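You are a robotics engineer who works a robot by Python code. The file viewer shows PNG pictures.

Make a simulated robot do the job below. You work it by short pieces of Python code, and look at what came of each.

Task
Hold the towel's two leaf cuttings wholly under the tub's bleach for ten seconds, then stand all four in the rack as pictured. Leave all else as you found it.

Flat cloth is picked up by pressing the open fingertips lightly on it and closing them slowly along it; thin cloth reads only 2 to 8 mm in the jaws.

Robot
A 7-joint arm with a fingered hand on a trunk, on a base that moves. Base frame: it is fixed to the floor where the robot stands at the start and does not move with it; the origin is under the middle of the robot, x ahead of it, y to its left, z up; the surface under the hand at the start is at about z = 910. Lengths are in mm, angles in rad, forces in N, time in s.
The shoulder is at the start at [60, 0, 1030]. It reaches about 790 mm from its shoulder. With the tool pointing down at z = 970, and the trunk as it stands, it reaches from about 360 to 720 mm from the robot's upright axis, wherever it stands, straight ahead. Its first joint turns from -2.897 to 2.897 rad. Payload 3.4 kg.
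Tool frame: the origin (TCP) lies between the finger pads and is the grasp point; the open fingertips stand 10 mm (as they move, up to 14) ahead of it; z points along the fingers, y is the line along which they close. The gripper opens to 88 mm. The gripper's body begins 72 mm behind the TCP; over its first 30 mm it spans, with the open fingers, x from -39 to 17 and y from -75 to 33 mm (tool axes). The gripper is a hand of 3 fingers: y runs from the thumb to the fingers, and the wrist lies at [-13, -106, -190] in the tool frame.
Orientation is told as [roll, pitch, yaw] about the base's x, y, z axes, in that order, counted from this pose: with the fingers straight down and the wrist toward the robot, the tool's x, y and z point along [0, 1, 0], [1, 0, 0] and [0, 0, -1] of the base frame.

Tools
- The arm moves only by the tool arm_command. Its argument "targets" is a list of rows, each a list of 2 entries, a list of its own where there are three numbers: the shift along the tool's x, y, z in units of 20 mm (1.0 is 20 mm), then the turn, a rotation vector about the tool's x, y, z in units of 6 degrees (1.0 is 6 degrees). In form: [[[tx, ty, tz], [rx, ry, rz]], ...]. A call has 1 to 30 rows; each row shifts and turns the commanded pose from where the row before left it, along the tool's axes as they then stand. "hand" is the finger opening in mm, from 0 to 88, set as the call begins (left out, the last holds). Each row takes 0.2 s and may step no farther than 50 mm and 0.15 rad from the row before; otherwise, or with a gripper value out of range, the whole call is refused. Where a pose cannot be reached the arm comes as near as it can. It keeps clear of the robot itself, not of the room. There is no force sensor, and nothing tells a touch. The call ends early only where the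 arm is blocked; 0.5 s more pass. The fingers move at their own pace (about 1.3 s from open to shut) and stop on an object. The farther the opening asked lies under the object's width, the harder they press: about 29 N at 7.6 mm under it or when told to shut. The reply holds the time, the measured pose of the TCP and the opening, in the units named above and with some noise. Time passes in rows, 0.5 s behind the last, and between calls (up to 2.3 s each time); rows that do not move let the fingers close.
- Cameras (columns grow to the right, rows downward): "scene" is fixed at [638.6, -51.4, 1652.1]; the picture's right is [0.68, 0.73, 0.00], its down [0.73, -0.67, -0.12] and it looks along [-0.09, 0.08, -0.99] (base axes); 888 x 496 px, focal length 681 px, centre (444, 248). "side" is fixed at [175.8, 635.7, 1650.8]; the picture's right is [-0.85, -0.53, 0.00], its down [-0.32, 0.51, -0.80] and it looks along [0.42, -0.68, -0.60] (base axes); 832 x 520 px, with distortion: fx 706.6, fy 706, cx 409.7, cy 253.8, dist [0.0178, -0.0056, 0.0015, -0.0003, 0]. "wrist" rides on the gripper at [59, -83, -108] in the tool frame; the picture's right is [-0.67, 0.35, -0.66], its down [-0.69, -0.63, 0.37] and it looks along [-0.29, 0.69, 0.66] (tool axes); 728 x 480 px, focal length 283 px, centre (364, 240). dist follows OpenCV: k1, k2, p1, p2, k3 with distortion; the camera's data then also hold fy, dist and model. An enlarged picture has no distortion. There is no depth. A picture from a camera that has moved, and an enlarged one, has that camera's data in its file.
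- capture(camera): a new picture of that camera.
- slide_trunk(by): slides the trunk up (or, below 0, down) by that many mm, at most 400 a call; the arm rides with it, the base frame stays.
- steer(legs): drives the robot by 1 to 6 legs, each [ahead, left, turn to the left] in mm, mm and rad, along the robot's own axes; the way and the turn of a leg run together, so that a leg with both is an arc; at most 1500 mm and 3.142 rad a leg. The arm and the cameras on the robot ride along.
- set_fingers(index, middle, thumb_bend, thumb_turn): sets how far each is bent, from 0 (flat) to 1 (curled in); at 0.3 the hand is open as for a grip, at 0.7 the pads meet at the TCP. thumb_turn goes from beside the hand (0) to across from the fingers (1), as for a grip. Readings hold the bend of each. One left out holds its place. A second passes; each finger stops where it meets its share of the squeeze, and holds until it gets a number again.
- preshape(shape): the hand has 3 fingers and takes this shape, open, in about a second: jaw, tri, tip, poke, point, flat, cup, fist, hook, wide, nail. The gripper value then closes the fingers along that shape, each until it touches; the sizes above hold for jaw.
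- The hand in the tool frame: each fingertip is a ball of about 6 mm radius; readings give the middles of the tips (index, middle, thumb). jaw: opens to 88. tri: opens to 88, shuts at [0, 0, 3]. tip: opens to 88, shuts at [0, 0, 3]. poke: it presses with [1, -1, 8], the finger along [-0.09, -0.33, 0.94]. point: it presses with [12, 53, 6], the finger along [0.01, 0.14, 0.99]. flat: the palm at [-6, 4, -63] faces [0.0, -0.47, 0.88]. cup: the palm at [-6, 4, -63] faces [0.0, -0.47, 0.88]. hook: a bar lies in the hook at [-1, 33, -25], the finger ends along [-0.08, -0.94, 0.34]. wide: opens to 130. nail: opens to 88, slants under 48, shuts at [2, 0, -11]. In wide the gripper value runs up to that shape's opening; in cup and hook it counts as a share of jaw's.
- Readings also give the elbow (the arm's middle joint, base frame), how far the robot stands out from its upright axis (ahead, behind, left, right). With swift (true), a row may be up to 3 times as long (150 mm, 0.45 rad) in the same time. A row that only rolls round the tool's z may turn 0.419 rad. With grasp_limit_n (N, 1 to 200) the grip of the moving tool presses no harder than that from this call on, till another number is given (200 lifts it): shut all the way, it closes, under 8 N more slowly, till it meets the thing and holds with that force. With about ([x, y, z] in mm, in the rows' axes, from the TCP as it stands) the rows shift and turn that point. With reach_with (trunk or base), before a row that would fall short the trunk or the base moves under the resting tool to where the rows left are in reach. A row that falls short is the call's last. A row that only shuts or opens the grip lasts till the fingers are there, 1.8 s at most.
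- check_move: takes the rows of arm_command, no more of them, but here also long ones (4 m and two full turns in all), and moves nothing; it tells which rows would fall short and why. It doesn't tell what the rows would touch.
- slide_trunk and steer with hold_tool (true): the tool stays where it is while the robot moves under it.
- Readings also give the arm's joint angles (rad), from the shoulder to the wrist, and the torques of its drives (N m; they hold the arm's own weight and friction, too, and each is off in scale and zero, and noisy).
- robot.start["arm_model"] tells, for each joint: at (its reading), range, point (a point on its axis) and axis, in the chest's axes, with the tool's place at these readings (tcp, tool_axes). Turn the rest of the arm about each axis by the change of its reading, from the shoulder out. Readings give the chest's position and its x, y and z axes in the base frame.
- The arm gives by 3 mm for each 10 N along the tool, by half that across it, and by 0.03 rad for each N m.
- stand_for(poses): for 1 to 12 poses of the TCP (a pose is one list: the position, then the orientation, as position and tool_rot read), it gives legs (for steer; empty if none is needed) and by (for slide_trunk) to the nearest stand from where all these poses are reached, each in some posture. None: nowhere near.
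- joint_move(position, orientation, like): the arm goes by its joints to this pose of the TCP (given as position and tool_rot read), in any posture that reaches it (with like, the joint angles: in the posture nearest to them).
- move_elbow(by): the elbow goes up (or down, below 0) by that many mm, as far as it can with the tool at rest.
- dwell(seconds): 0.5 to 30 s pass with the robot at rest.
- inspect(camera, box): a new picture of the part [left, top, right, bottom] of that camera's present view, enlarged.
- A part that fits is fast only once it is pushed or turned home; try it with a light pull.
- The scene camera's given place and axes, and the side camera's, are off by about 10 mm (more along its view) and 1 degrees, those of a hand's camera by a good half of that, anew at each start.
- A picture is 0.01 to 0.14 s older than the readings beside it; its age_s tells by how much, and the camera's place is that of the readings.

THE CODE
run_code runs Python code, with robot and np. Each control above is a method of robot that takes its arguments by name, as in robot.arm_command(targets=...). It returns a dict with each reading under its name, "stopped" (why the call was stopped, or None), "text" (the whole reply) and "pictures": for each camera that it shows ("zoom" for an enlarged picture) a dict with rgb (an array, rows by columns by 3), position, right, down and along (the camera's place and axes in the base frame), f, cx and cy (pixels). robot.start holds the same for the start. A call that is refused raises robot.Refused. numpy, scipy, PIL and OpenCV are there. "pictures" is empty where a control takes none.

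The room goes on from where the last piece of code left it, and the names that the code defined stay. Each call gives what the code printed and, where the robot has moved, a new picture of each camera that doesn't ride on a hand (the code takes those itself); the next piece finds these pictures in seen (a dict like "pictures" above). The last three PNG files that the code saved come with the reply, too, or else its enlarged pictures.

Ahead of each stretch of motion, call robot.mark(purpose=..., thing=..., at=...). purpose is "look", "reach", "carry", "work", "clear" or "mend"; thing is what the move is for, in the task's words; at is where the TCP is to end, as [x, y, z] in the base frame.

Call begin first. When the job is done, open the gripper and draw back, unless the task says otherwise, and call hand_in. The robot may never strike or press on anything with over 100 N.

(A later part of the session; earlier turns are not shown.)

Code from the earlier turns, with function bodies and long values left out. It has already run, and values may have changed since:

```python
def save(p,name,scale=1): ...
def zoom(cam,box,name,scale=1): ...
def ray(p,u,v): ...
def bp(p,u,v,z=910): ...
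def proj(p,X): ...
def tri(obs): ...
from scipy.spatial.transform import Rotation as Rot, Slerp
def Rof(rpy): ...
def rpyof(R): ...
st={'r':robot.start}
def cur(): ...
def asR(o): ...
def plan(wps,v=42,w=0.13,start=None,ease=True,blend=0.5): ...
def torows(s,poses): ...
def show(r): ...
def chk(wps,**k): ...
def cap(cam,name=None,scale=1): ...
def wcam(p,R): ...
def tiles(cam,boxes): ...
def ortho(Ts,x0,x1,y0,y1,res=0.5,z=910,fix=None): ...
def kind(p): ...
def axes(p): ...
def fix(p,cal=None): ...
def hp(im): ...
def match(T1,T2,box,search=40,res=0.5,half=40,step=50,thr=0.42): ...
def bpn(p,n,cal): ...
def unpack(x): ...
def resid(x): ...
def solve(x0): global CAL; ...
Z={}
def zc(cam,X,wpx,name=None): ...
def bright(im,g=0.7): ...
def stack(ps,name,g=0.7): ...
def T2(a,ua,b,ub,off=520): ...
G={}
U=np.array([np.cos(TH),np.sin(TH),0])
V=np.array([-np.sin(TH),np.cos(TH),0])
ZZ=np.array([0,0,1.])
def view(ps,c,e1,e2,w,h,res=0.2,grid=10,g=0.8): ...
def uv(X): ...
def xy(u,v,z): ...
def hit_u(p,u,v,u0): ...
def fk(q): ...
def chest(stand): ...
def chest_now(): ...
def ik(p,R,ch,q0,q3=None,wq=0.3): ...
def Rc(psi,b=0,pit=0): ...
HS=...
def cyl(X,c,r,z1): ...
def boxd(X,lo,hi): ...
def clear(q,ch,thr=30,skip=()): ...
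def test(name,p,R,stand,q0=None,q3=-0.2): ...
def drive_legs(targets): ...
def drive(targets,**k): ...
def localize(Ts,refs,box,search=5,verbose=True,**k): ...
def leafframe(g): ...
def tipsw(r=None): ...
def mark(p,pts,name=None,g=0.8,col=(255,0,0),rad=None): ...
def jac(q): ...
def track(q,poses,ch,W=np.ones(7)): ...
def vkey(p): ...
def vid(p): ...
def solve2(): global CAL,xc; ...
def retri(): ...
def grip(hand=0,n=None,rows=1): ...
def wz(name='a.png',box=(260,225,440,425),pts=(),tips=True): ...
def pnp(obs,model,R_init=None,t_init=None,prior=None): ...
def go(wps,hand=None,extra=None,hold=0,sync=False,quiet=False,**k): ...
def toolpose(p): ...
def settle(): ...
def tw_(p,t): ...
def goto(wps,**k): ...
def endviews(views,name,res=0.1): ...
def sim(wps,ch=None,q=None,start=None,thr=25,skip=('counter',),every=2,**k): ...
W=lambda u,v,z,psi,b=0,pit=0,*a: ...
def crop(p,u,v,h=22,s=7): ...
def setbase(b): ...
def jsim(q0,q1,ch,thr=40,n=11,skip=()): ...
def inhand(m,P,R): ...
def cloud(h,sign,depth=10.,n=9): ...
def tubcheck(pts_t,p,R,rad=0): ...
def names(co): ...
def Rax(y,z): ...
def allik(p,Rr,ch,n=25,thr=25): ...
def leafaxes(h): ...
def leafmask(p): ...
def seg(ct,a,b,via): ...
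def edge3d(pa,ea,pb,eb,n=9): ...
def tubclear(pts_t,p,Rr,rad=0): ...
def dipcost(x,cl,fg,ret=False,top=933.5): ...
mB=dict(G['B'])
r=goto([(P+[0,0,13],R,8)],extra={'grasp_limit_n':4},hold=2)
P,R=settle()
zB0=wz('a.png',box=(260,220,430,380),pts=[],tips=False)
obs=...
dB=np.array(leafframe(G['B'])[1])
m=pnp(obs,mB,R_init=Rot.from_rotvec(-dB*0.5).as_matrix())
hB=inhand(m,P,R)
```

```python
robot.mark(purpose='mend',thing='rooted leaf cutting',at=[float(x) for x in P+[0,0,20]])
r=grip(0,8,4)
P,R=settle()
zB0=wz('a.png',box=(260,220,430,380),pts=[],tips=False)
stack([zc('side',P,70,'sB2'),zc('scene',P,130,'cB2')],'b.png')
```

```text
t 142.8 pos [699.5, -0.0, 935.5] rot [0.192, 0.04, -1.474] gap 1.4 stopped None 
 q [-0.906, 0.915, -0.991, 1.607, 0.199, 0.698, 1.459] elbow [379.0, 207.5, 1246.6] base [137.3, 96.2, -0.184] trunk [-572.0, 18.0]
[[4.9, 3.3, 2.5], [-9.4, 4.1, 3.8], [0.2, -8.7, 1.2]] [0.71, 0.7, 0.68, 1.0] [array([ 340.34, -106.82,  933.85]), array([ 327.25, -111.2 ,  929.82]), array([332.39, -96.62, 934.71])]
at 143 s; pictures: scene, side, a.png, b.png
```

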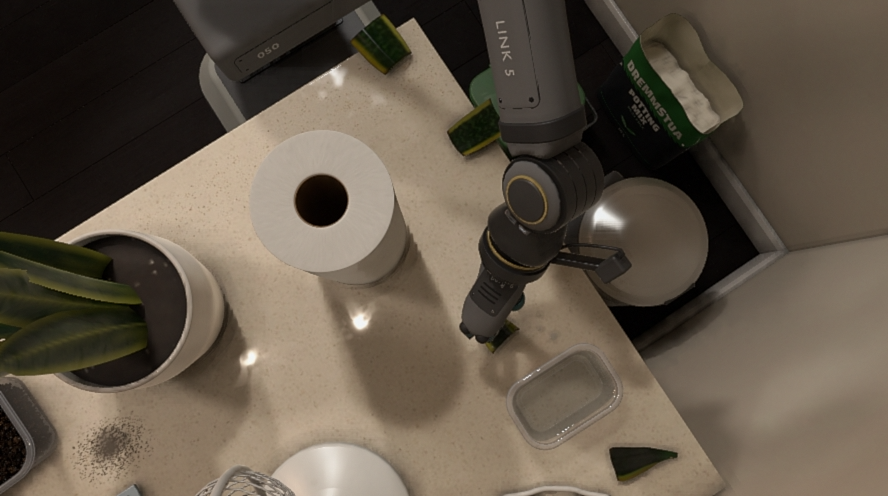

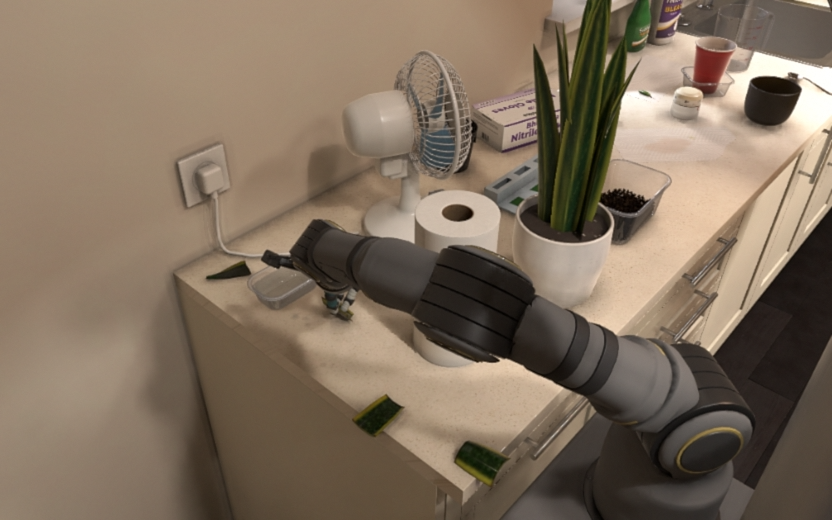

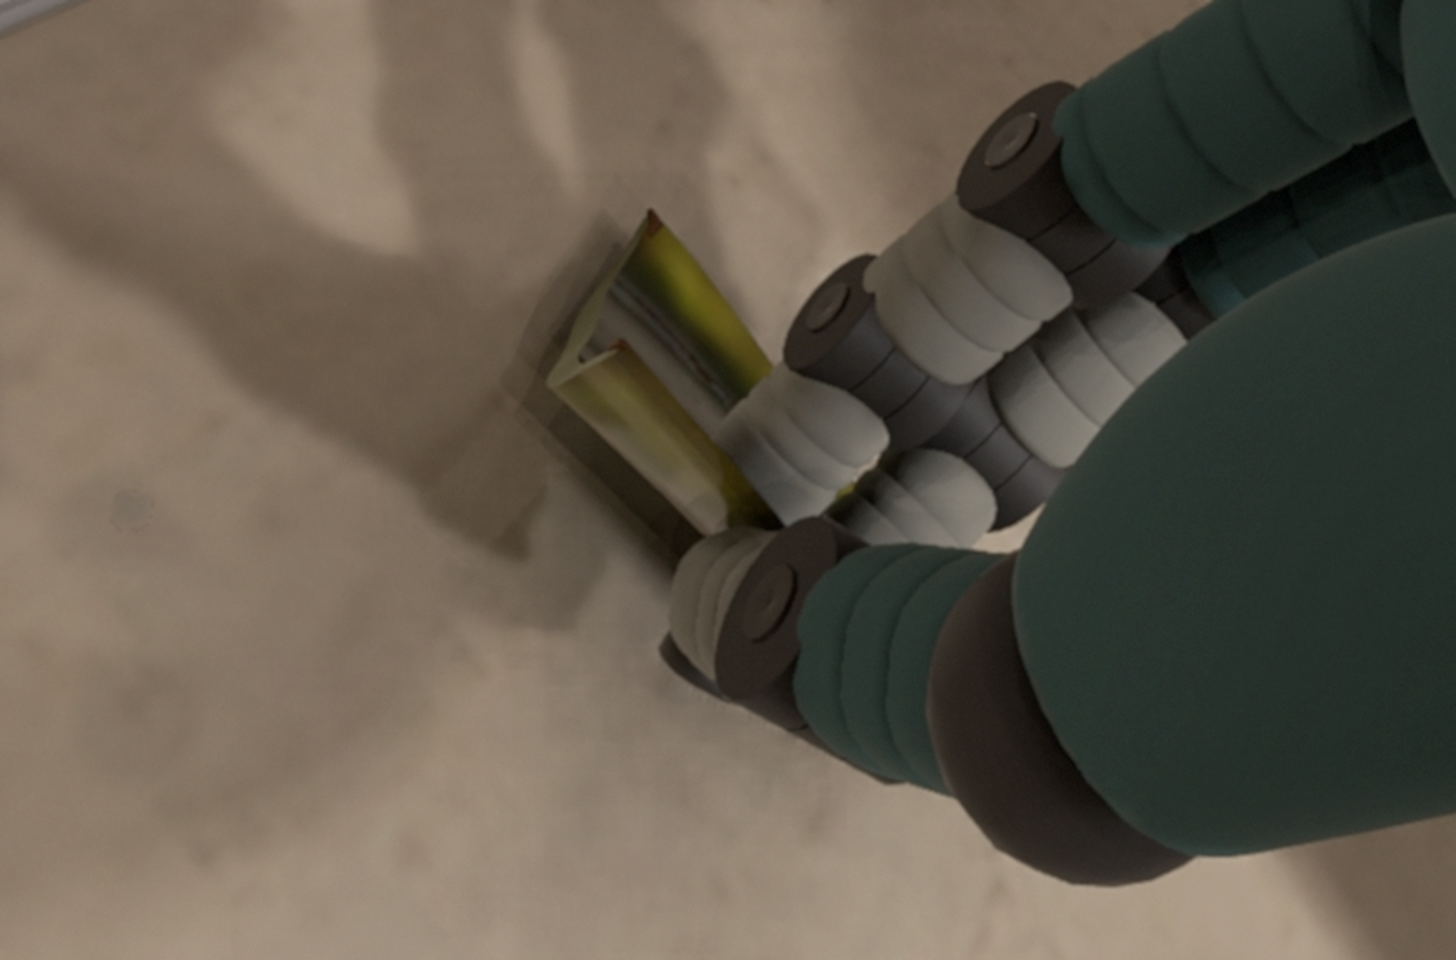

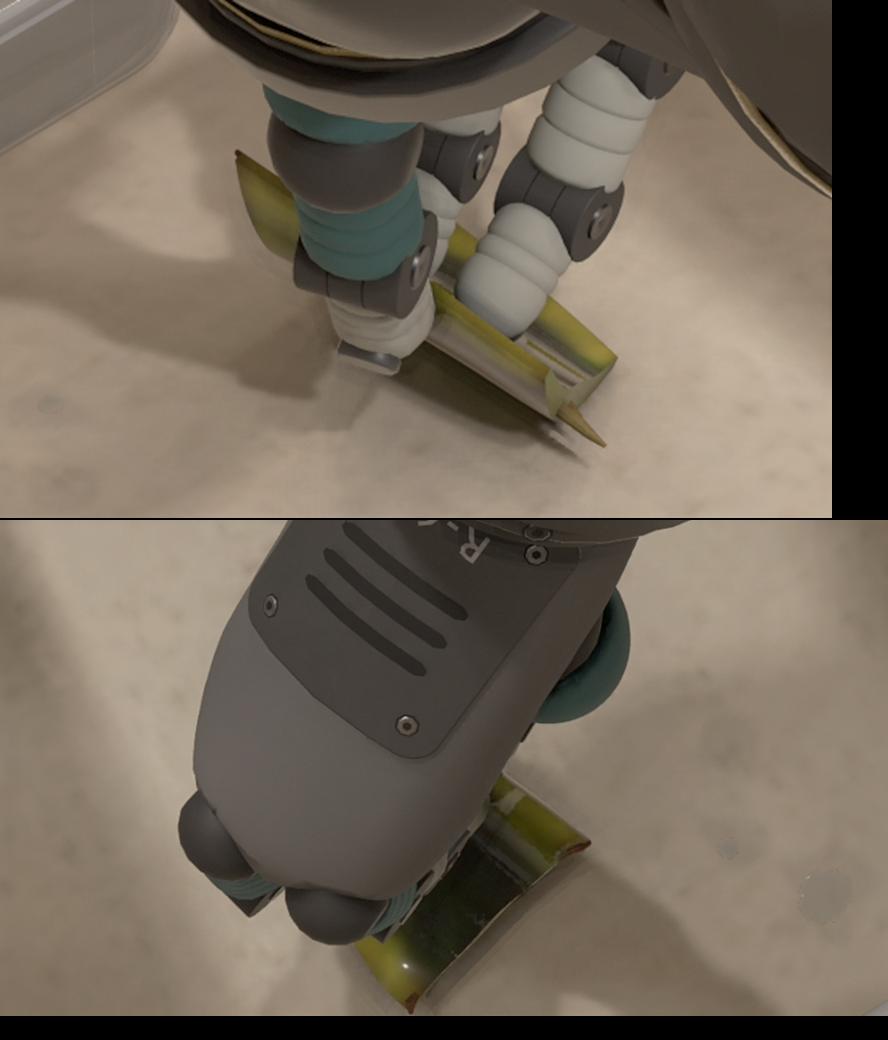

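```python
obs=[(Z['sB2'],'tl',237,152),(Z['sB2'],'br',617,357),(Z['sB2'],'bl',552,369),(Z['sB2'],'root',605,446),(Z['cB2'],'tl',591,324),(Z['cB2'],'tr',411,493),(zB0,'tr',326,105),(zB0,'tl',311,170.5)]
m=pnp(obs,mB,R_init=Rot.from_rotvec(-dB*0.6).as_matrix());hB=inhand(m,P,R)
for k in ('tl','tr','bl','br','root'): print(k,uv(m[k]),hB[k])
print([hB['R%d'%i].round(1).tolist() for i in range(9)]);print([hB['L%d'%i].round(1).tolist() for i in range(9)]);print(st['r']['fingertips'])
cg=np.mean([hB[k] for k in hB if k[0] in 'LRk'],0);print('cg',cg)
e=hB['R7']-hB['R0'];e/=np.linalg.norm(e);v_=cg-hB['R4'];v_-=e*(v_@e);print('pivot dir',e,'to cg',v_,np.degrees(np.arctan2(-v_[2],-v_[1])))
```

```text
pnp res mm [-0.28, 0.27, -0.32, 0.17, -0.11, -0.34, -0.05, -0.1, -0.25, -0.01, -0.16, 0.33, 0.1, 0.19, 0.3, 0.24] x [1.66, -11.82, 5.56, 1.53, -5.01, -3.72]
tl [356.56 -94.36 947.79] [25.2  -5.46 -7.7 ]
tr [ 366.33 -129.92  912.94] [18.33 32.76 24.93]
bl [ 312.14 -106.78  930.09] [-23.48  -5.03   0.68]
br [ 323.08 -127.58  911.  ] [-22.31  18.72  19.42]
root [ 308.46 -111.83  915.3 ] [-31.16  -0.59  14.05]
[[-22.3, 19.1, 18.6], [-18.3, 21.4, 20.2], [-13.7, 23.7, 21.4], [-9.0, 25.9, 22.3], [-3.9, 27.8, 23.4], [1.5, 29.7, 24.0], [6.8, 31.4, 24.8], [12.9, 32.7, 25.2], [18.4, 32.8, 25.1]]
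[[-23.1, -5.2, 1.1], [-17.5, -5.1, -0.9], [-10.8, -4.6, -1.3], [-4.4, -4.3, -2.1], [1.9, -4.3, -2.8], [7.7, -4.5, -3.9], [13.5, -4.9, -5.3], [19.2, -5.2, -6.6], [25.3, -5.5, -7.6]]
[[4.9, 3.3, 2.5], [-9.4, 4.1, 3.8], [0.2, -8.7, 1.2]]
cg [-0.63  8.24 14.21]
pivot dir [0.92 0.35 0.17] to cg [  8.33 -17.59  -8.23] 25.085807236995826
at 143 s; pictures: none, as the robot has not moved
```

```python
def hv(a): return U*np.cos(np.radians(a))+V*np.sin(np.radians(a))
vc=v_/np.linalg.norm(v_)
def flipR(phi,over):
    a=hv(phi+90);g=hv(phi)*np.sin(np.radians(over))+ZZ*np.cos(np.radians(over))
    return np.c_[a,g,np.cross(a,g)]@np.c_[e,vc,np.cross(e,vc)].T
allB=np.array(list(hB.values()))
for phi,cu in ((60,250),(75,260),(90,270)):
    Rf=flipR(phi,17)
    pf=xy(cu,-72,910)-20*hv(phi)-Rf@hB['R4'];pf[2]=910.8-(allB@Rf.T)[:,2].min()
    print(phi,uv(pf),'z axis',(Rf[:,2]@np.c_[U,V,ZZ]).round(2),'y',(Rf[:,1]@np.c_[U,V,ZZ]).round(2),'ang',np.degrees(Rot.from_matrix(R.T@Rf).magnitude()).round())
    wf=[(P+[0,0,18],R,14),(pf+[0,0,16],Rf,30)]
    s_,ps_=plan(wf);print('leaf min z',[round((p_+allB@R_.T)[:,2].min()) for p_,R_ in ps_])
    sim(wf,every=5,skip=(),thr=20)
```

```text
60 [258.31 -78.17 940.43] z axis [-0.64 -0.76 -0.11] y [-0.23  0.32 -0.92] ang 160.0
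leaf min z [917, 927, 926, 924, 922, 920, 918, 916, 914, 913, 912, 911, 911, 911, 912, 913, 915, 916, 918, 920, 922, 924, 926, 927]
0 [-0.91, 0.91, -1.0, 1.6, 0.19, 0.71, 1.46] e0 [ -21.   40. 1247.] [ 261.  -24. 1130.] {}
5 [-0.62, 0.76, -0.74, 1.46, 0.2, 0.9, 0.85] e0 [  -2.  -17. 1272.] [ 288.  -63. 1166.] {}
10 [-0.33, 0.91, -0.5, 1.07, 0.24, 1.31, 0.27] e0 [  40.  -56. 1237.] [ 344.  -82. 1168.] {}
15 [-0.13, 1.4, -0.36, 0.21, 0.21, 1.95, -0.16] e3 [  84.  -92. 1115.] [ 394.  -62. 1141.] {'roll': (3, 'fore'), 'counter': (6, 'hand10')}
20 [0.19, 2.06, -0.42, 0.03, 0.1, 2.01, -0.45] e309 [  31. -168.  951.] [ 313. -214.  824.] {'roll': (-97, 'fore'), 'counter': (-55, 'fore'), 'cab': (-190, 'hand5')}
23 [0.6, 2.06, -0.6, 0.03, -0.1, 2.01, -0.93] e452 [ -11. -252.  954.] [ 230. -404.  825.] {'pot': (-89, 'hand3'), 'leaves': (-72, 'hand3'), 'counter': (-57, 'fore'), 'cab': (-124, 'hand3'), 'plat': (12, 'upper')}
rows 24 maxerr 451.7 max dq [0.38 0.81 0.11 0.49 0.12 0.2  0.17] worst {'counter': (-57, 'fore', 23), 'roll': (-97, 'fore', 20), 'cab': (-196, 'hand5', 17), 'pot': (-89, 'hand3', 23), 'leaves': (-72, 'hand3', 23), 'plat': (12, 'upper', 23)} end [0.6, 2.06, -0.6, 0.03, -0.1, 2.01, -0.93]
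75 [269.63 -75.81 940.43] z axis [-0.42 -0.9  -0.11] y [-0.3   0.25 -0.92] ang 172.0
leaf min z [917, 927, 927, 925, 923, 920, 918, 916, 915, 913, 912, 911, 911, 910, 911, 911, 912, 913, 915, 917, 918, 920, 923, 925, 926, 927]
0 [-0.91, 0.91, -1.0, 1.6, 0.2, 0.71, 1.46] e0 [ -21.   40. 1247.] [ 261.  -24. 1130.] {}
5 [-0.65, 0.78, -0.76, 1.45, 0.18, 0.89, 0.88] e0 [  -2.  -10. 1268.] [ 289.  -54. 1164.] {}
10 [-0.39, 0.92, -0.53, 1.08, 0.18, 1.27, 0.31] e0 [  37.  -45. 1237.] [ 342.  -64. 1168.] {}
15 [-0.21, 1.29, -0.4, 0.39, 0.14, 1.8, -0.17] e0 [  79.  -72. 1142.] [ 390.  -40. 1146.] {'counter': (9, 'hand10')}
20 [1.92, 2.06, -0.94, 0.03, -0.45, 2.01, -0.92] e842 [-279. -311.  961.] [-358. -582.  827.] {'plat': (12, 'upper')}
25 [-1.3, 2.03, -0.81, 0.12, -0.1, 1.76, 2.98] e409 [-94.  95. 964.] [-17. 363. 823.] {'plat': (19, 'upper')}
rows 26 maxerr 1054.6 max dq [2.59 0.85 2.69 0.36 2.9  1.81 2.41] worst {'tub': (15, 'hand9', 12), 'counter': (-56, 'fore', 19), 'roll': (-94, 'fore', 17), 'cab': (-191, 'hand5', 17), 'pot': (-95, 'hand3', 19), 'leaves': (-78, 'hand3', 19), 'plat': (-38, 'fore', 22), 'fan': (-15, 'hand4', 23)} end [-1.3, 2.03, -0.81, 0.12, -0.1, 1.76, 2.98]
90 [280.29 -73.19 940.43] z axis [-0.17 -0.98 -0.11] y [-0.35  0.16 -0.92] ang 176.0
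leaf min z [917, 927, 927, 926, 926, 925, 924, 923, 922, 922, 922, 922, 922, 922, 922, 922, 922, 923, 923, 924, 924, 925, 926, 927, 927, 927]
0 [-0.91, 0.91, -1.0, 1.6, 0.19, 0.71, 1.46] e0 [ -21.   40. 1247.] [ 261.  -24. 1130.] {}
5 [-1.17, 1.11, -1.22, 1.68, 0.28, 0.75, 2.04] e0 [ -54.   93. 1207.] [ 235.   20. 1111.] {}
10 [-1.25, 1.41, -1.35, 1.55, 0.41, 1.03, 2.72] e0 [ -63.  121. 1135.] [ 240.   73. 1074.] {}
15 [-1.13, 1.78, -1.67, 1.23, 0.77, 1.51, 3.0] e7 [ -37.  103. 1051.] [ 276.  108. 1050.] {}
20 [-0.88, 1.91, -2.01, 0.88, 1.09, 1.91, 3.0] e25 [   7.   59. 1029.] [ 314.  120. 1042.] {'counter': (15, 'hand10')}
25 [-0.62, 1.8, -2.12, 0.39, 1.28, 2.01, 3.0] e67 [  50.   12. 1061.] [ 340.  127. 1037.] {'counter': (1, 'hand10')}
rows 26 maxerr 67.3 max dq [0.07 0.11 0.1  0.13 0.12 0.11 0.14] worst {'counter': (1, 'hand10', 25)} end [-0.62, 1.8, -2.12, 0.39, 1.28, 2.01, 3.0]
at 143 s; pictures: none, as the robot has not moved
```

```python
for phi,cu,cv in ((90,265,-62),(100,275,-58),(80,250,-66)):
    Rf=flipR(phi,11)
    pf=xy(cu,cv,910)-20*hv(phi)-Rf@hB['R4'];pf[2]=910.8-(allB@Rf.T)[:,2].min()
    print('==',phi,uv(pf),'z axis',(Rf[:,2]@np.c_[U,V,ZZ]).round(2),'y',(Rf[:,1]@np.c_[U,V,ZZ]).round(2))
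    wf=[(P+[0,0,18],R,14),W(290,-50,962,0,-8,-5,30),W(270,-45,964,45,-20,-35,30),(pf+[0,0,14],Rf,30)]
    s_,ps_=plan(wf);print('leaf min z',[round((p_+allB@R_.T)[:,2].min()) for p_,R_ in ps_])
    sim(wf,every=4,skip=(),thr=20)
```

```text
== 90 [275.29 -66.38 942.22] z axis [-0.17 -0.96 -0.21] y [-0.35  0.26 -0.9 ]
leaf min z [917, 928, 930, 931, 932, 932, 932, 933, 933, 932, 932, 932, 930, 928, 926, 924, 923, 921, 920, 919, 918, 918, 918, 919, 920, 921, 923, 924, 925]
0 [-0.91, 0.91, -1.0, 1.6, 0.2, 0.71, 1.46] e0 [ -21.   40. 1247.] [ 261.  -24. 1130.] {}
4 [-0.95, 0.74, -0.95, 1.74, 0.07, 0.54, 1.13] e0 [ -44.   25. 1281.] [ 233.  -25. 1144.] {}
8 [-0.87, 0.54, -0.78, 1.86, -0.07, 0.39, 0.7] e0 [ -58.  -11. 1312.] [ 210.  -31. 1152.] {}
12 [-0.63, 0.42, -0.48, 1.86, -0.1, 0.41, 0.18] e0 [ -59.  -47. 1327.] [ 207.  -32. 1164.] {}
16 [-0.54, 0.49, -0.34, 1.69, -0.15, 0.69, -0.23] e0 [ -41.  -46. 1316.] [ 233.   -3. 1173.] {}
20 [-0.46, 0.67, -0.23, 1.41, -0.17, 1.06, -0.61] e0 [  -5.  -37. 1284.] [ 278.   26. 1166.] {}
24 [-0.41, 0.99, -0.17, 0.96, -0.23, 1.53, -0.97] e0 [  42.  -25. 1215.] [ 333.   57. 1134.] {'counter': (6, 'hand10')}
28 [-0.41, 1.34, -0.17, 0.48, -0.35, 1.92, -1.34] e0 [  65.  -16. 1127.] [ 357.   88. 1086.] {'counter': (-2, 'hand10')}
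rows 29 maxerr 0.0 max dq [0.07 0.1  0.09 0.15 0.04 0.12 0.14] worst {'counter': (-2, 'hand10', 28)} end [-0.41, 1.34, -0.17, 0.48, -0.35, 1.92, -1.34]
== 100 [285.89 -60.53 942.22] z axis [-0.   -0.98 -0.21] y [-0.39  0.19 -0.9 ]
leaf min z [917, 928, 930, 931, 932, 932, 932, 933, 933, 932, 932, 932, 930, 928, 926, 924, 923, 922, 921, 919, 918, 918, 918, 918, 919, 920, 922, 923, 925, 925]
0 [-0.91, 0.91, -1.0, 1.6, 0.2, 0.71, 1.46] e0 [ -21.   40. 1247.] [ 261.  -24. 1130.] {}
4 [-0.95, 0.74, -0.95, 1.74, 0.07, 0.55, 1.14] e0 [ -43.   25. 1280.] [ 234.  -25. 1144.] {}
8 [-0.87, 0.55, -0.78, 1.85, -0.06, 0.39, 0.71] e0 [ -58.  -10. 1311.] [ 210.  -31. 1152.] {}
12 [-0.63, 0.42, -0.49, 1.87, -0.1, 0.4, 0.19] e0 [ -60.  -47. 1327.] [ 206.  -32. 1163.] {}
16 [-0.54, 0.49, -0.34, 1.7, -0.15, 0.68, -0.21] e0 [ -42.  -46. 1316.] [ 233.   -5. 1173.] {}
20 [-0.48, 0.65, -0.24, 1.44, -0.19, 1.02, -0.6] e0 [  -9.  -36. 1288.] [ 272.   28. 1167.] {}
24 [-0.44, 0.93, -0.17, 1.06, -0.26, 1.41, -0.96] e0 [  32.  -22. 1230.] [ 319.   63. 1139.] {'counter': (8, 'hand10')}
28 [-0.46, 1.2, -0.16, 0.71, -0.4, 1.74, -1.36] e0 [  54.   -6. 1163.] [ 339.  101. 1093.] {'counter': (-1, 'hand10')}
29 [-0.46, 1.23, -0.17, 0.68, -0.42, 1.77, -1.41] e0 [  55.   -4. 1155.] [ 340.  106. 1086.] {'counter': (-2, 'hand10')}
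rows 30 maxerr 0.0 max dq [0.07 0.07 0.08 0.1  0.04 0.1  0.14] worst {'counter': (-2, 'hand10', 29)} end [-0.46, 1.23, -0.17, 0.68, -0.42, 1.77, -1.41]
== 80 [259.37 -72.1  942.22] z axis [-0.34 -0.92 -0.21] y [-0.3   0.32 -0.9 ]
leaf min z [917, 928, 930, 931, 932, 932, 932, 933, 933, 932, 932, 932, 930, 928, 926, 924, 922, 921, 920, 919, 918, 918, 919, 920, 921, 923, 924, 925]
0 [-0.91, 0.91, -1.0, 1.6, 0.19, 0.71, 1.46] e0 [ -21.   40. 1247.] [ 261.  -24. 1130.] {}
4 [-0.95, 0.73, -0.95, 1.74, 0.07, 0.54, 1.13] e0 [ -44.   24. 1281.] [ 233.  -25. 1144.] {}
8 [-0.86, 0.54, -0.77, 1.86, -0.07, 0.39, 0.69] e0 [ -58.  -12. 1312.] [ 209.  -31. 1152.] {}
12 [-0.62, 0.42, -0.47, 1.86, -0.1, 0.42, 0.16] e0 [ -59.  -48. 1326.] [ 208.  -31. 1164.] {}
16 [-0.54, 0.5, -0.33, 1.69, -0.15, 0.71, -0.25] e0 [ -40.  -45. 1315.] [ 234.   -1. 1173.] {}
20 [-0.44, 0.7, -0.22, 1.37, -0.15, 1.12, -0.63] e0 [   1.  -38. 1279.] [ 286.   23. 1165.] {}
24 [-0.38, 1.06, -0.17, 0.87, -0.2, 1.65, -0.97] e0 [  51.  -29. 1200.] [ 345.   47. 1126.] {'counter': (4, 'hand10')}
27 [-0.36, 1.37, -0.17, 0.42, -0.28, 2.01, -1.22] e0 [  70.  -27. 1119.] [ 367.   66. 1086.] {'counter': (-2, 'hand10')}
rows 28 maxerr 0.0 max dq [0.07 0.13 0.09 0.18 0.04 0.14 0.14] worst {'counter': (-2, 'hand10', 27)} end [-0.36, 1.37, -0.17, 0.42, -0.28, 2.01, -1.22]
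at 143 s; pictures: none, as the robot has not moved
```

```python
def ontoolplane(p,u,v,x,P,R,ax=0):
    o,d=ray(fix(p),u,v);o=R.T@(o-P);d=R.T@d;return o+d*(x-o[ax])/d[ax]
for nm,px in (('iDIP',(414,152.5)),('iPIP',(506,70))): print(nm,ontoolplane(zB0,*px,12,P,R))
print('tIP',ontoolplane(zB0,385,301,8.5,P,R))
for nm,px in (('mDIP',(601,220)),('mPIP',(663,72))): print(nm,ontoolplane(Z['sB2'],*px,-16.5,P,R))
print(HS)
Rf=flipR(100,11);print(Rf.T@np.c_[U,V,ZZ])
```

```text
iDIP [12.   10.87 -8.45]
iPIP [ 12.    23.45 -24.73]
tIP [  8.5  -17.97 -14.4 ]
mDIP [-16.5   18.58  -2.78]
mPIP [-16.5   29.05 -21.63]
[((-13, -106, -190), 48), ((-13, -85, -162), 42), ((-13, -64, -134), 40), ((-12, -45, -110), 30), ((-10, -15, -92), 27), ((-10, 15, -78), 24), ((66, -93, -118), 26), ((0, -42, -65), 17), ((0, -42, -40), 13), ((-2, 42, -50), 17), ((-2, 42, -28), 16)]
[[-0.92 -0.08  0.39]
 [-0.39  0.19 -0.9 ]
 [-0.   -0.98 -0.21]]
at 143 s; pictures: none, as the robot has not moved
```

```python
phi=98
for sg in (1,-1):
    Rt=Rot.from_rotvec(hv(phi)*np.radians(10*sg)).as_matrix()@flipR(phi,13)
    if abs(Rt[2,0])<0.3: Rf=Rt
pf=xy(278,-60,910)-20*hv(phi)-Rf@hB['R4'];pf[2]=911.0-(allB@Rf.T)[:,2].min()
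print(uv(pf),Rf.T@np.c_[U,V,ZZ])
print('PIP',(pf+Rf@np.array([-15,26,-24.]))[2]-7.5,'cg',uv(pf+Rf@cg),[uv(pf+Rf@hB[k]).round(1).tolist() for k in ('br','R4','tr','tl','bl')])
wf=[(P+[0,0,18],R,14),W(290,-50,966,0,-8,-5,30),W(270,-45,968,45,-20,-35,30),(pf+[0,0,12],Rf,30)]
s_,ps_=plan(wf);print('leaf min z',[round((p_+allB@R_.T)[:,2].min()) for p_,R_ in ps_])
sim(wf,every=0,thr=20)
robot.mark(purpose='mend',thing='rooted leaf cutting',at=[float(x) for x in pf])
r=goto(wf,extra={'grasp_limit_n':10})
print(r['fingertips'])
P,R=settle()
zB0=wz('a.png',box=(260,220,430,380),pts=[P+R@hB[k] for k in ('tl','tr','bl','br')],tips=False)
stack([zc('side',P,90,'sB2'),zc('scene',P,150,'cB2')],'b.png')
```

```text
[283.19 -62.6  944.55] [[-0.98 -0.04  0.22]
 [-0.22  0.2  -0.95]
 [-0.   -0.98 -0.2 ]]
PIP 913.8468629317849 cg [281.94 -74.84 933.66] [[300.7, -76.9, 917.9], [280.8, -79.8, 912.4], [258.0, -81.3, 912.2], [259.9, -57.2, 956.8], [307.2, -63.3, 944.1]]
leaf min z [917, 928, 930, 932, 933, 934, 934, 935, 935, 935, 936, 936, 934, 932, 930, 928, 927, 926, 925, 923, 921, 920, 919, 919, 920, 920, 921, 922, 923]
rows 29 maxerr 0.0 max dq [0.07 0.06 0.08 0.09 0.04 0.1  0.14] worst {} end [-0.51, 1.09, -0.2, 0.93, -0.43, 1.58, -1.23]
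t 149.3 stopped None gap 1.7 q [-0.497, 1.079, -0.176, 0.937, -0.443, 1.58, -1.222] 
 uv [281.7  -61.46 957.82] err [-1.49  1.14  1.27] rot err [ 0.13  0.32 -0.02] elbow [  43.   -2. 1191.] 
 tips [[275.1, -62.7, 955.2], [289.3, -64.0, 952.8], [282.8, -65.1, 963.5]] tq [-0.17, -13.71, -1.23, -4.1, -0.46, 0.28, -0.1]
[[5.9, 3.7, 1.8], [-8.4, 2.5, 3.5], [0.4, -6.4, 2.4]]
at 149 s; pictures: scene, side, a.png, b.png
```

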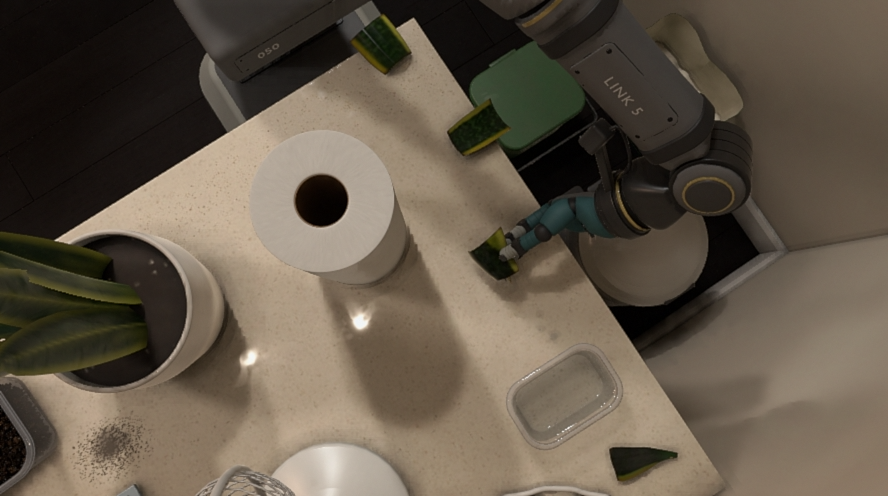

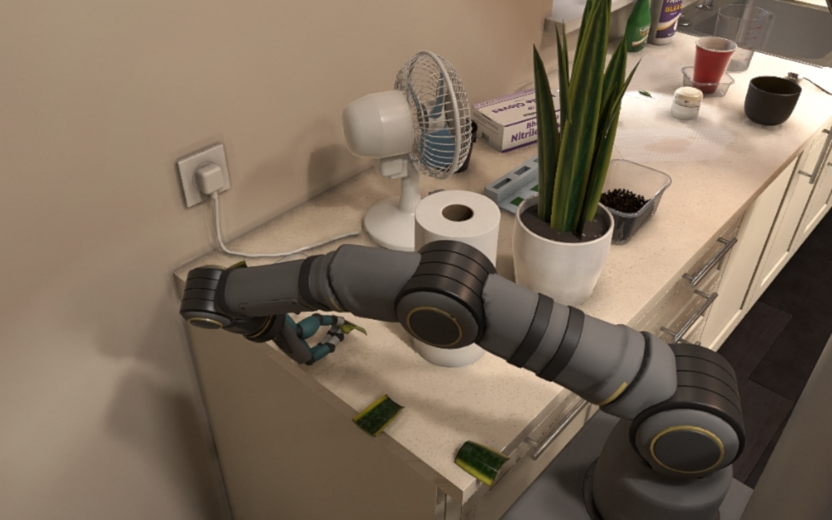

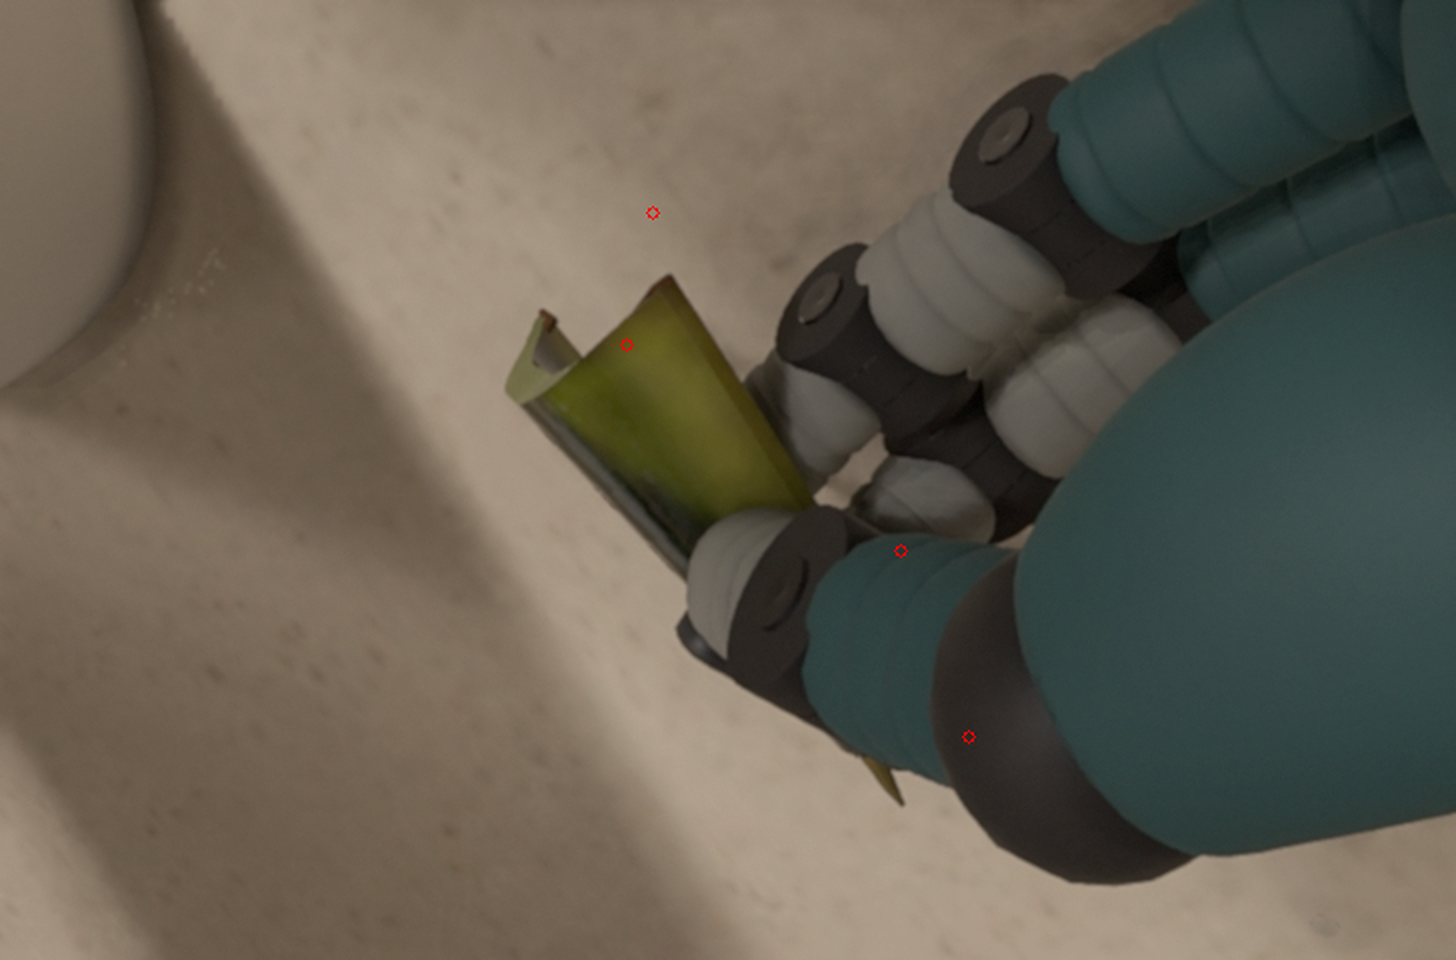

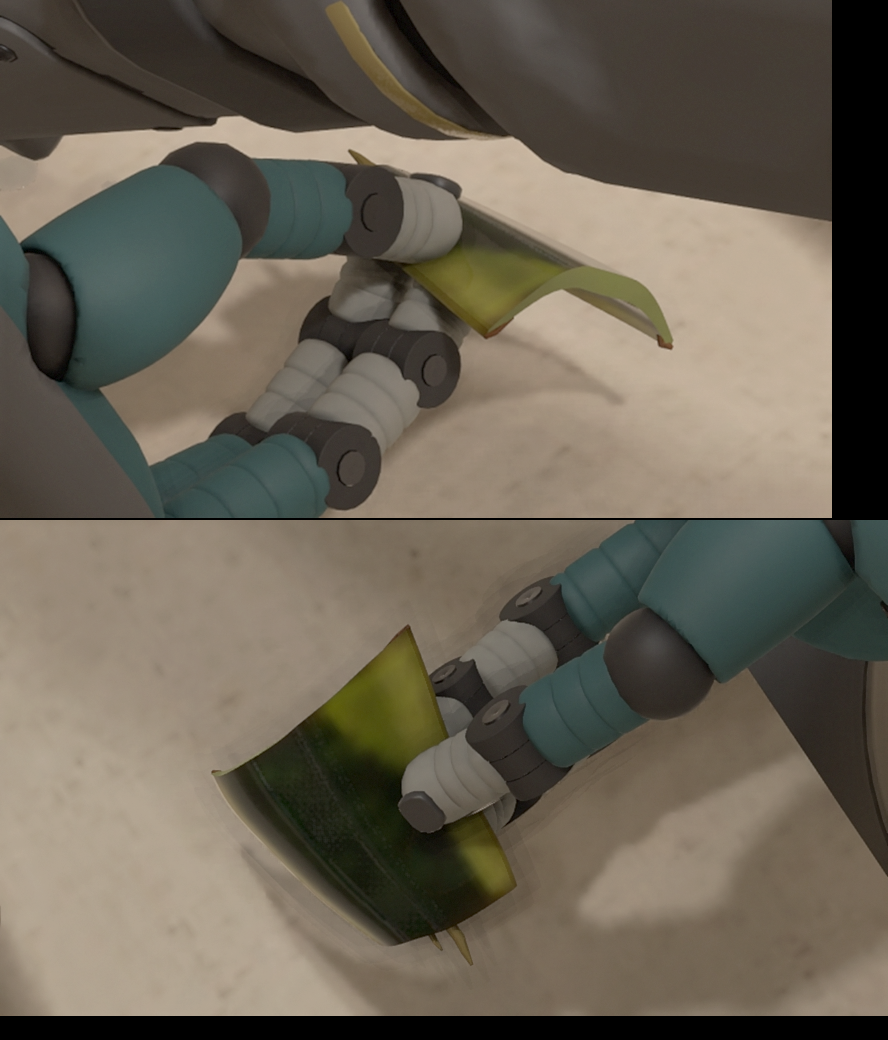

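```python
def rigid(src,dst):
    a=np.array([src[k] for k in src]);b=np.array([dst[k] for k in src]);Q,_=Rot.align_vectors(b-b.mean(0),a-a.mean(0));return Q.as_matrix()
cur_m={k:P+R@x for k,x in hB.items()}
obs=[(Z['sB2'],'tl',487,337),(Z['sB2'],'tr',671,347),(Z['sB2'],'root',349,150),(Z['cB2'],'tl',409,105),(Z['cB2'],'tr',212,252),(Z['cB2'],'bl',516,365),(Z['cB2'],'br',391,425),(Z['cB2'],'root',472,445),(zB0,'tl',335,137.5),(zB0,'tr',272.5,155.5),(zB0,'root',451.5,402.5)]
m=pnp(obs,cur_m);hB=inhand(m,P,R)
for k in ('tl','tr','bl','br','root','L4','R4'): print(k,uv(m[k]),hB[k])
allB=np.array(list(hB.values()));cg=np.mean([hB[k] for k in hB if k[0] in 'LRk'],0);print(uv(P+R@cg),(P+allB@R.T)[:,2].min())
```

```text
pnp res mm [0.1, -0.51, 0.02, -0.36, -0.13, -0.59, -0.45, -0.19, -0.04, 0.21, 0.17, -0.25, -1.53, -0.73, 0.01, -0.28, 0.72, 0.13, 0.91, -0.03, 0.67, -0.06] x [-0.08, -5.07, 0.86, -12.39, 0.45, 1.45]
tl [257.27 -53.8  963.08] [24.65  2.07 -8.46]
tr [258.96 -93.59 931.66] [17.66 23.67 36.91]
bl [305.49 -61.71 955.83] [-23.6   -3.57   0.55]
br [301.12 -84.98 936.95] [-22.58  10.76  27.2 ]
root [312.88 -75.66 952.92] [-30.86  -5.26  14.77]
L4 [280.21 -58.63 958.82] [ 1.56 -0.05 -2.97]
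R4 [281.65 -90.88 932.25] [-4.41 18.49 34.03]
[281.33 -77.88 949.79] 930.8096702313188
at 149 s; pictures: none, as the robot has not moved
```

```python
for ang in (9,-9):
    Rt=Rot.from_rotvec(U*np.radians(ang)).as_matrix()@R
    if Rt[2,2]<R[2,2]: Rf=Rt
pf=xy(281,-60,0);pf[2]=911.0-(allB@Rf.T)[:,2].min()
print(uv(pf),'PIP',(pf+Rf@np.array([-15,26,-24.]))[2]-7.5,'cg',uv(pf+Rf@cg),[uv(pf+Rf@hB[k]).round(1).tolist() for k in ('br','R4','tr','tl','bl')])
r=goto([(pf,Rf,7)])
P,R=settle()
zB0=wz('a.png',box=(260,220,430,380),pts=[P+R@hB[k] for k in ('tl','tr','bl','br')],tips=False)
print((P+allB@R.T)[:,2].min())
```

```text
[281.   -60.   942.74] PIP 916.8884813769137 cg [280.63 -74.96 932.24] [[300.4, -80.0, 918.5], [280.9, -85.1, 912.9], [258.3, -87.6, 911.9], [256.6, -53.3, 949.1], [304.8, -59.9, 940.7]]
t 151.1 stopped None gap 1.7 q [-0.44, 1.004, -0.124, 1.035, -0.372, 1.468, -1.253] 
 uv [280.51 -59.83 942.94] err [-0.49  0.17  0.21] rot err [-0.08 -0.04  0.17] elbow [  36.  -16. 1214.] 
 tips [[273.9, -60.7, 940.2], [288.1, -61.6, 937.6], [281.6, -64.3, 948.0]] tq [-0.25, -13.58, -0.81, -4.13, -0.34, 0.22, 0.0]
911.2238447003442
at 151 s; pictures: scene, side, a.png
```

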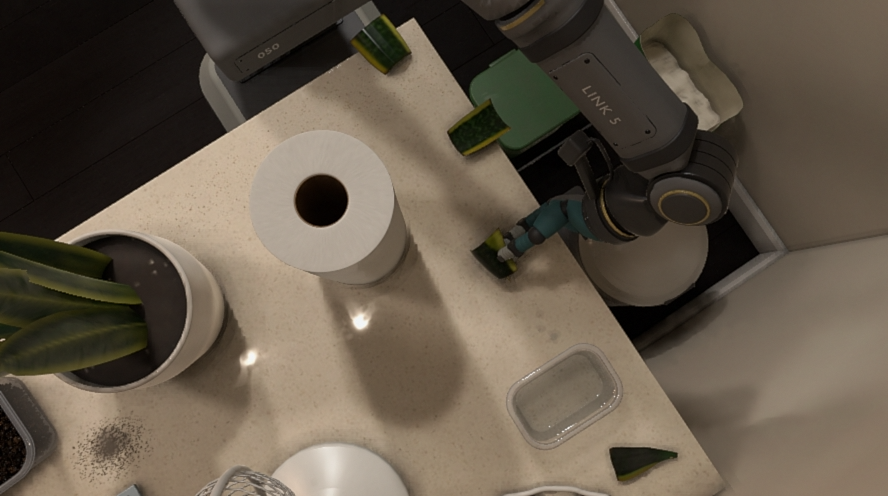

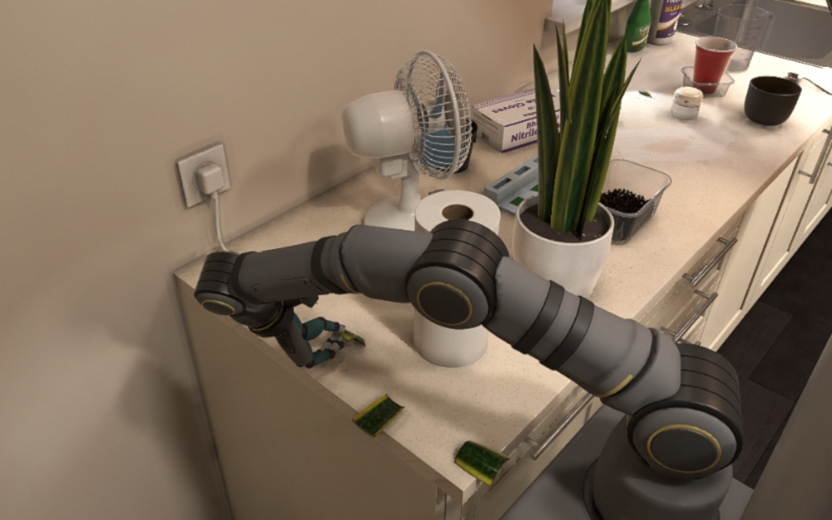

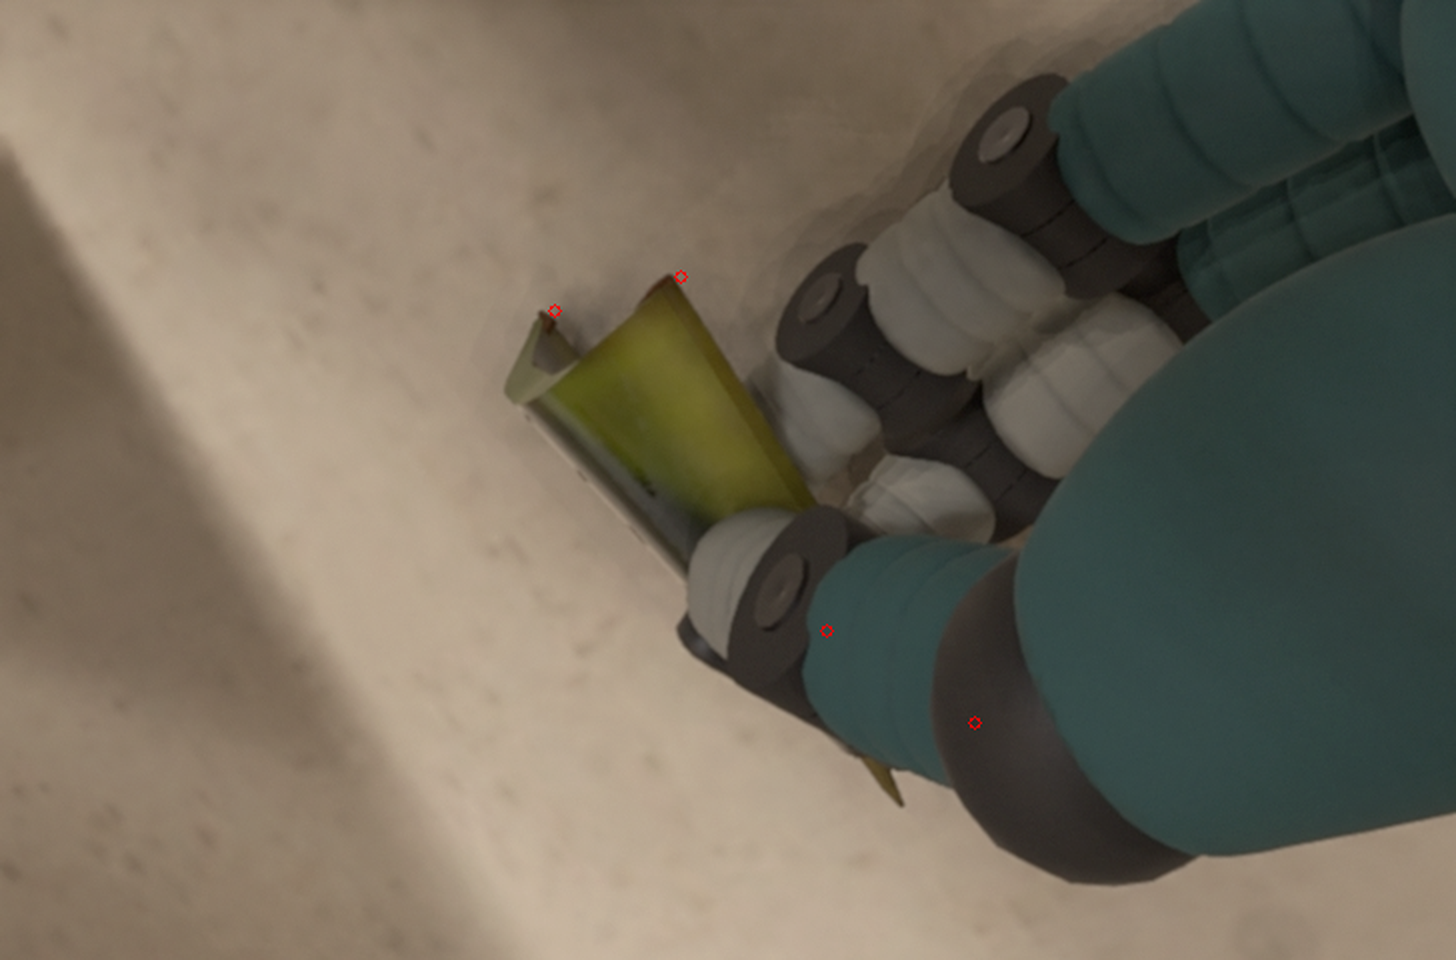

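```python
r=goto([(P+0.2*V,R,0.2),(P+14*V,R,7),(P+40*V+[0,0,8],R,14)],hand=10)
P,R=settle()
zB0=wz('a.png',box=(200,180,430,380),pts=[],tips=False)
cB=xy(280,-68,915)
stack([zc('side',cB,80,'sB2'),zc('scene',cB,130,'cB2')],'b.png')
```

```text
t 153.5 stopped None gap 11.3 q [-0.492, 1.073, -0.103, 0.881, -0.358, 1.576, -1.22] 
 uv [279.91 -20.28 949.95] err [-0.6  -0.45 -1.  ] rot err [ 0.06  0.04 -0.03] elbow [  37.   -2. 1195.] 
 tips [[272.5, -19.6, 940.2], [287.1, -19.0, 935.9], [282.7, -25.9, 960.0]] tq [0.06, -13.23, -0.79, -4.29, -0.31, 0.31, -0.08]
at 154 s; pictures: scene, side, a.png, b.png
```

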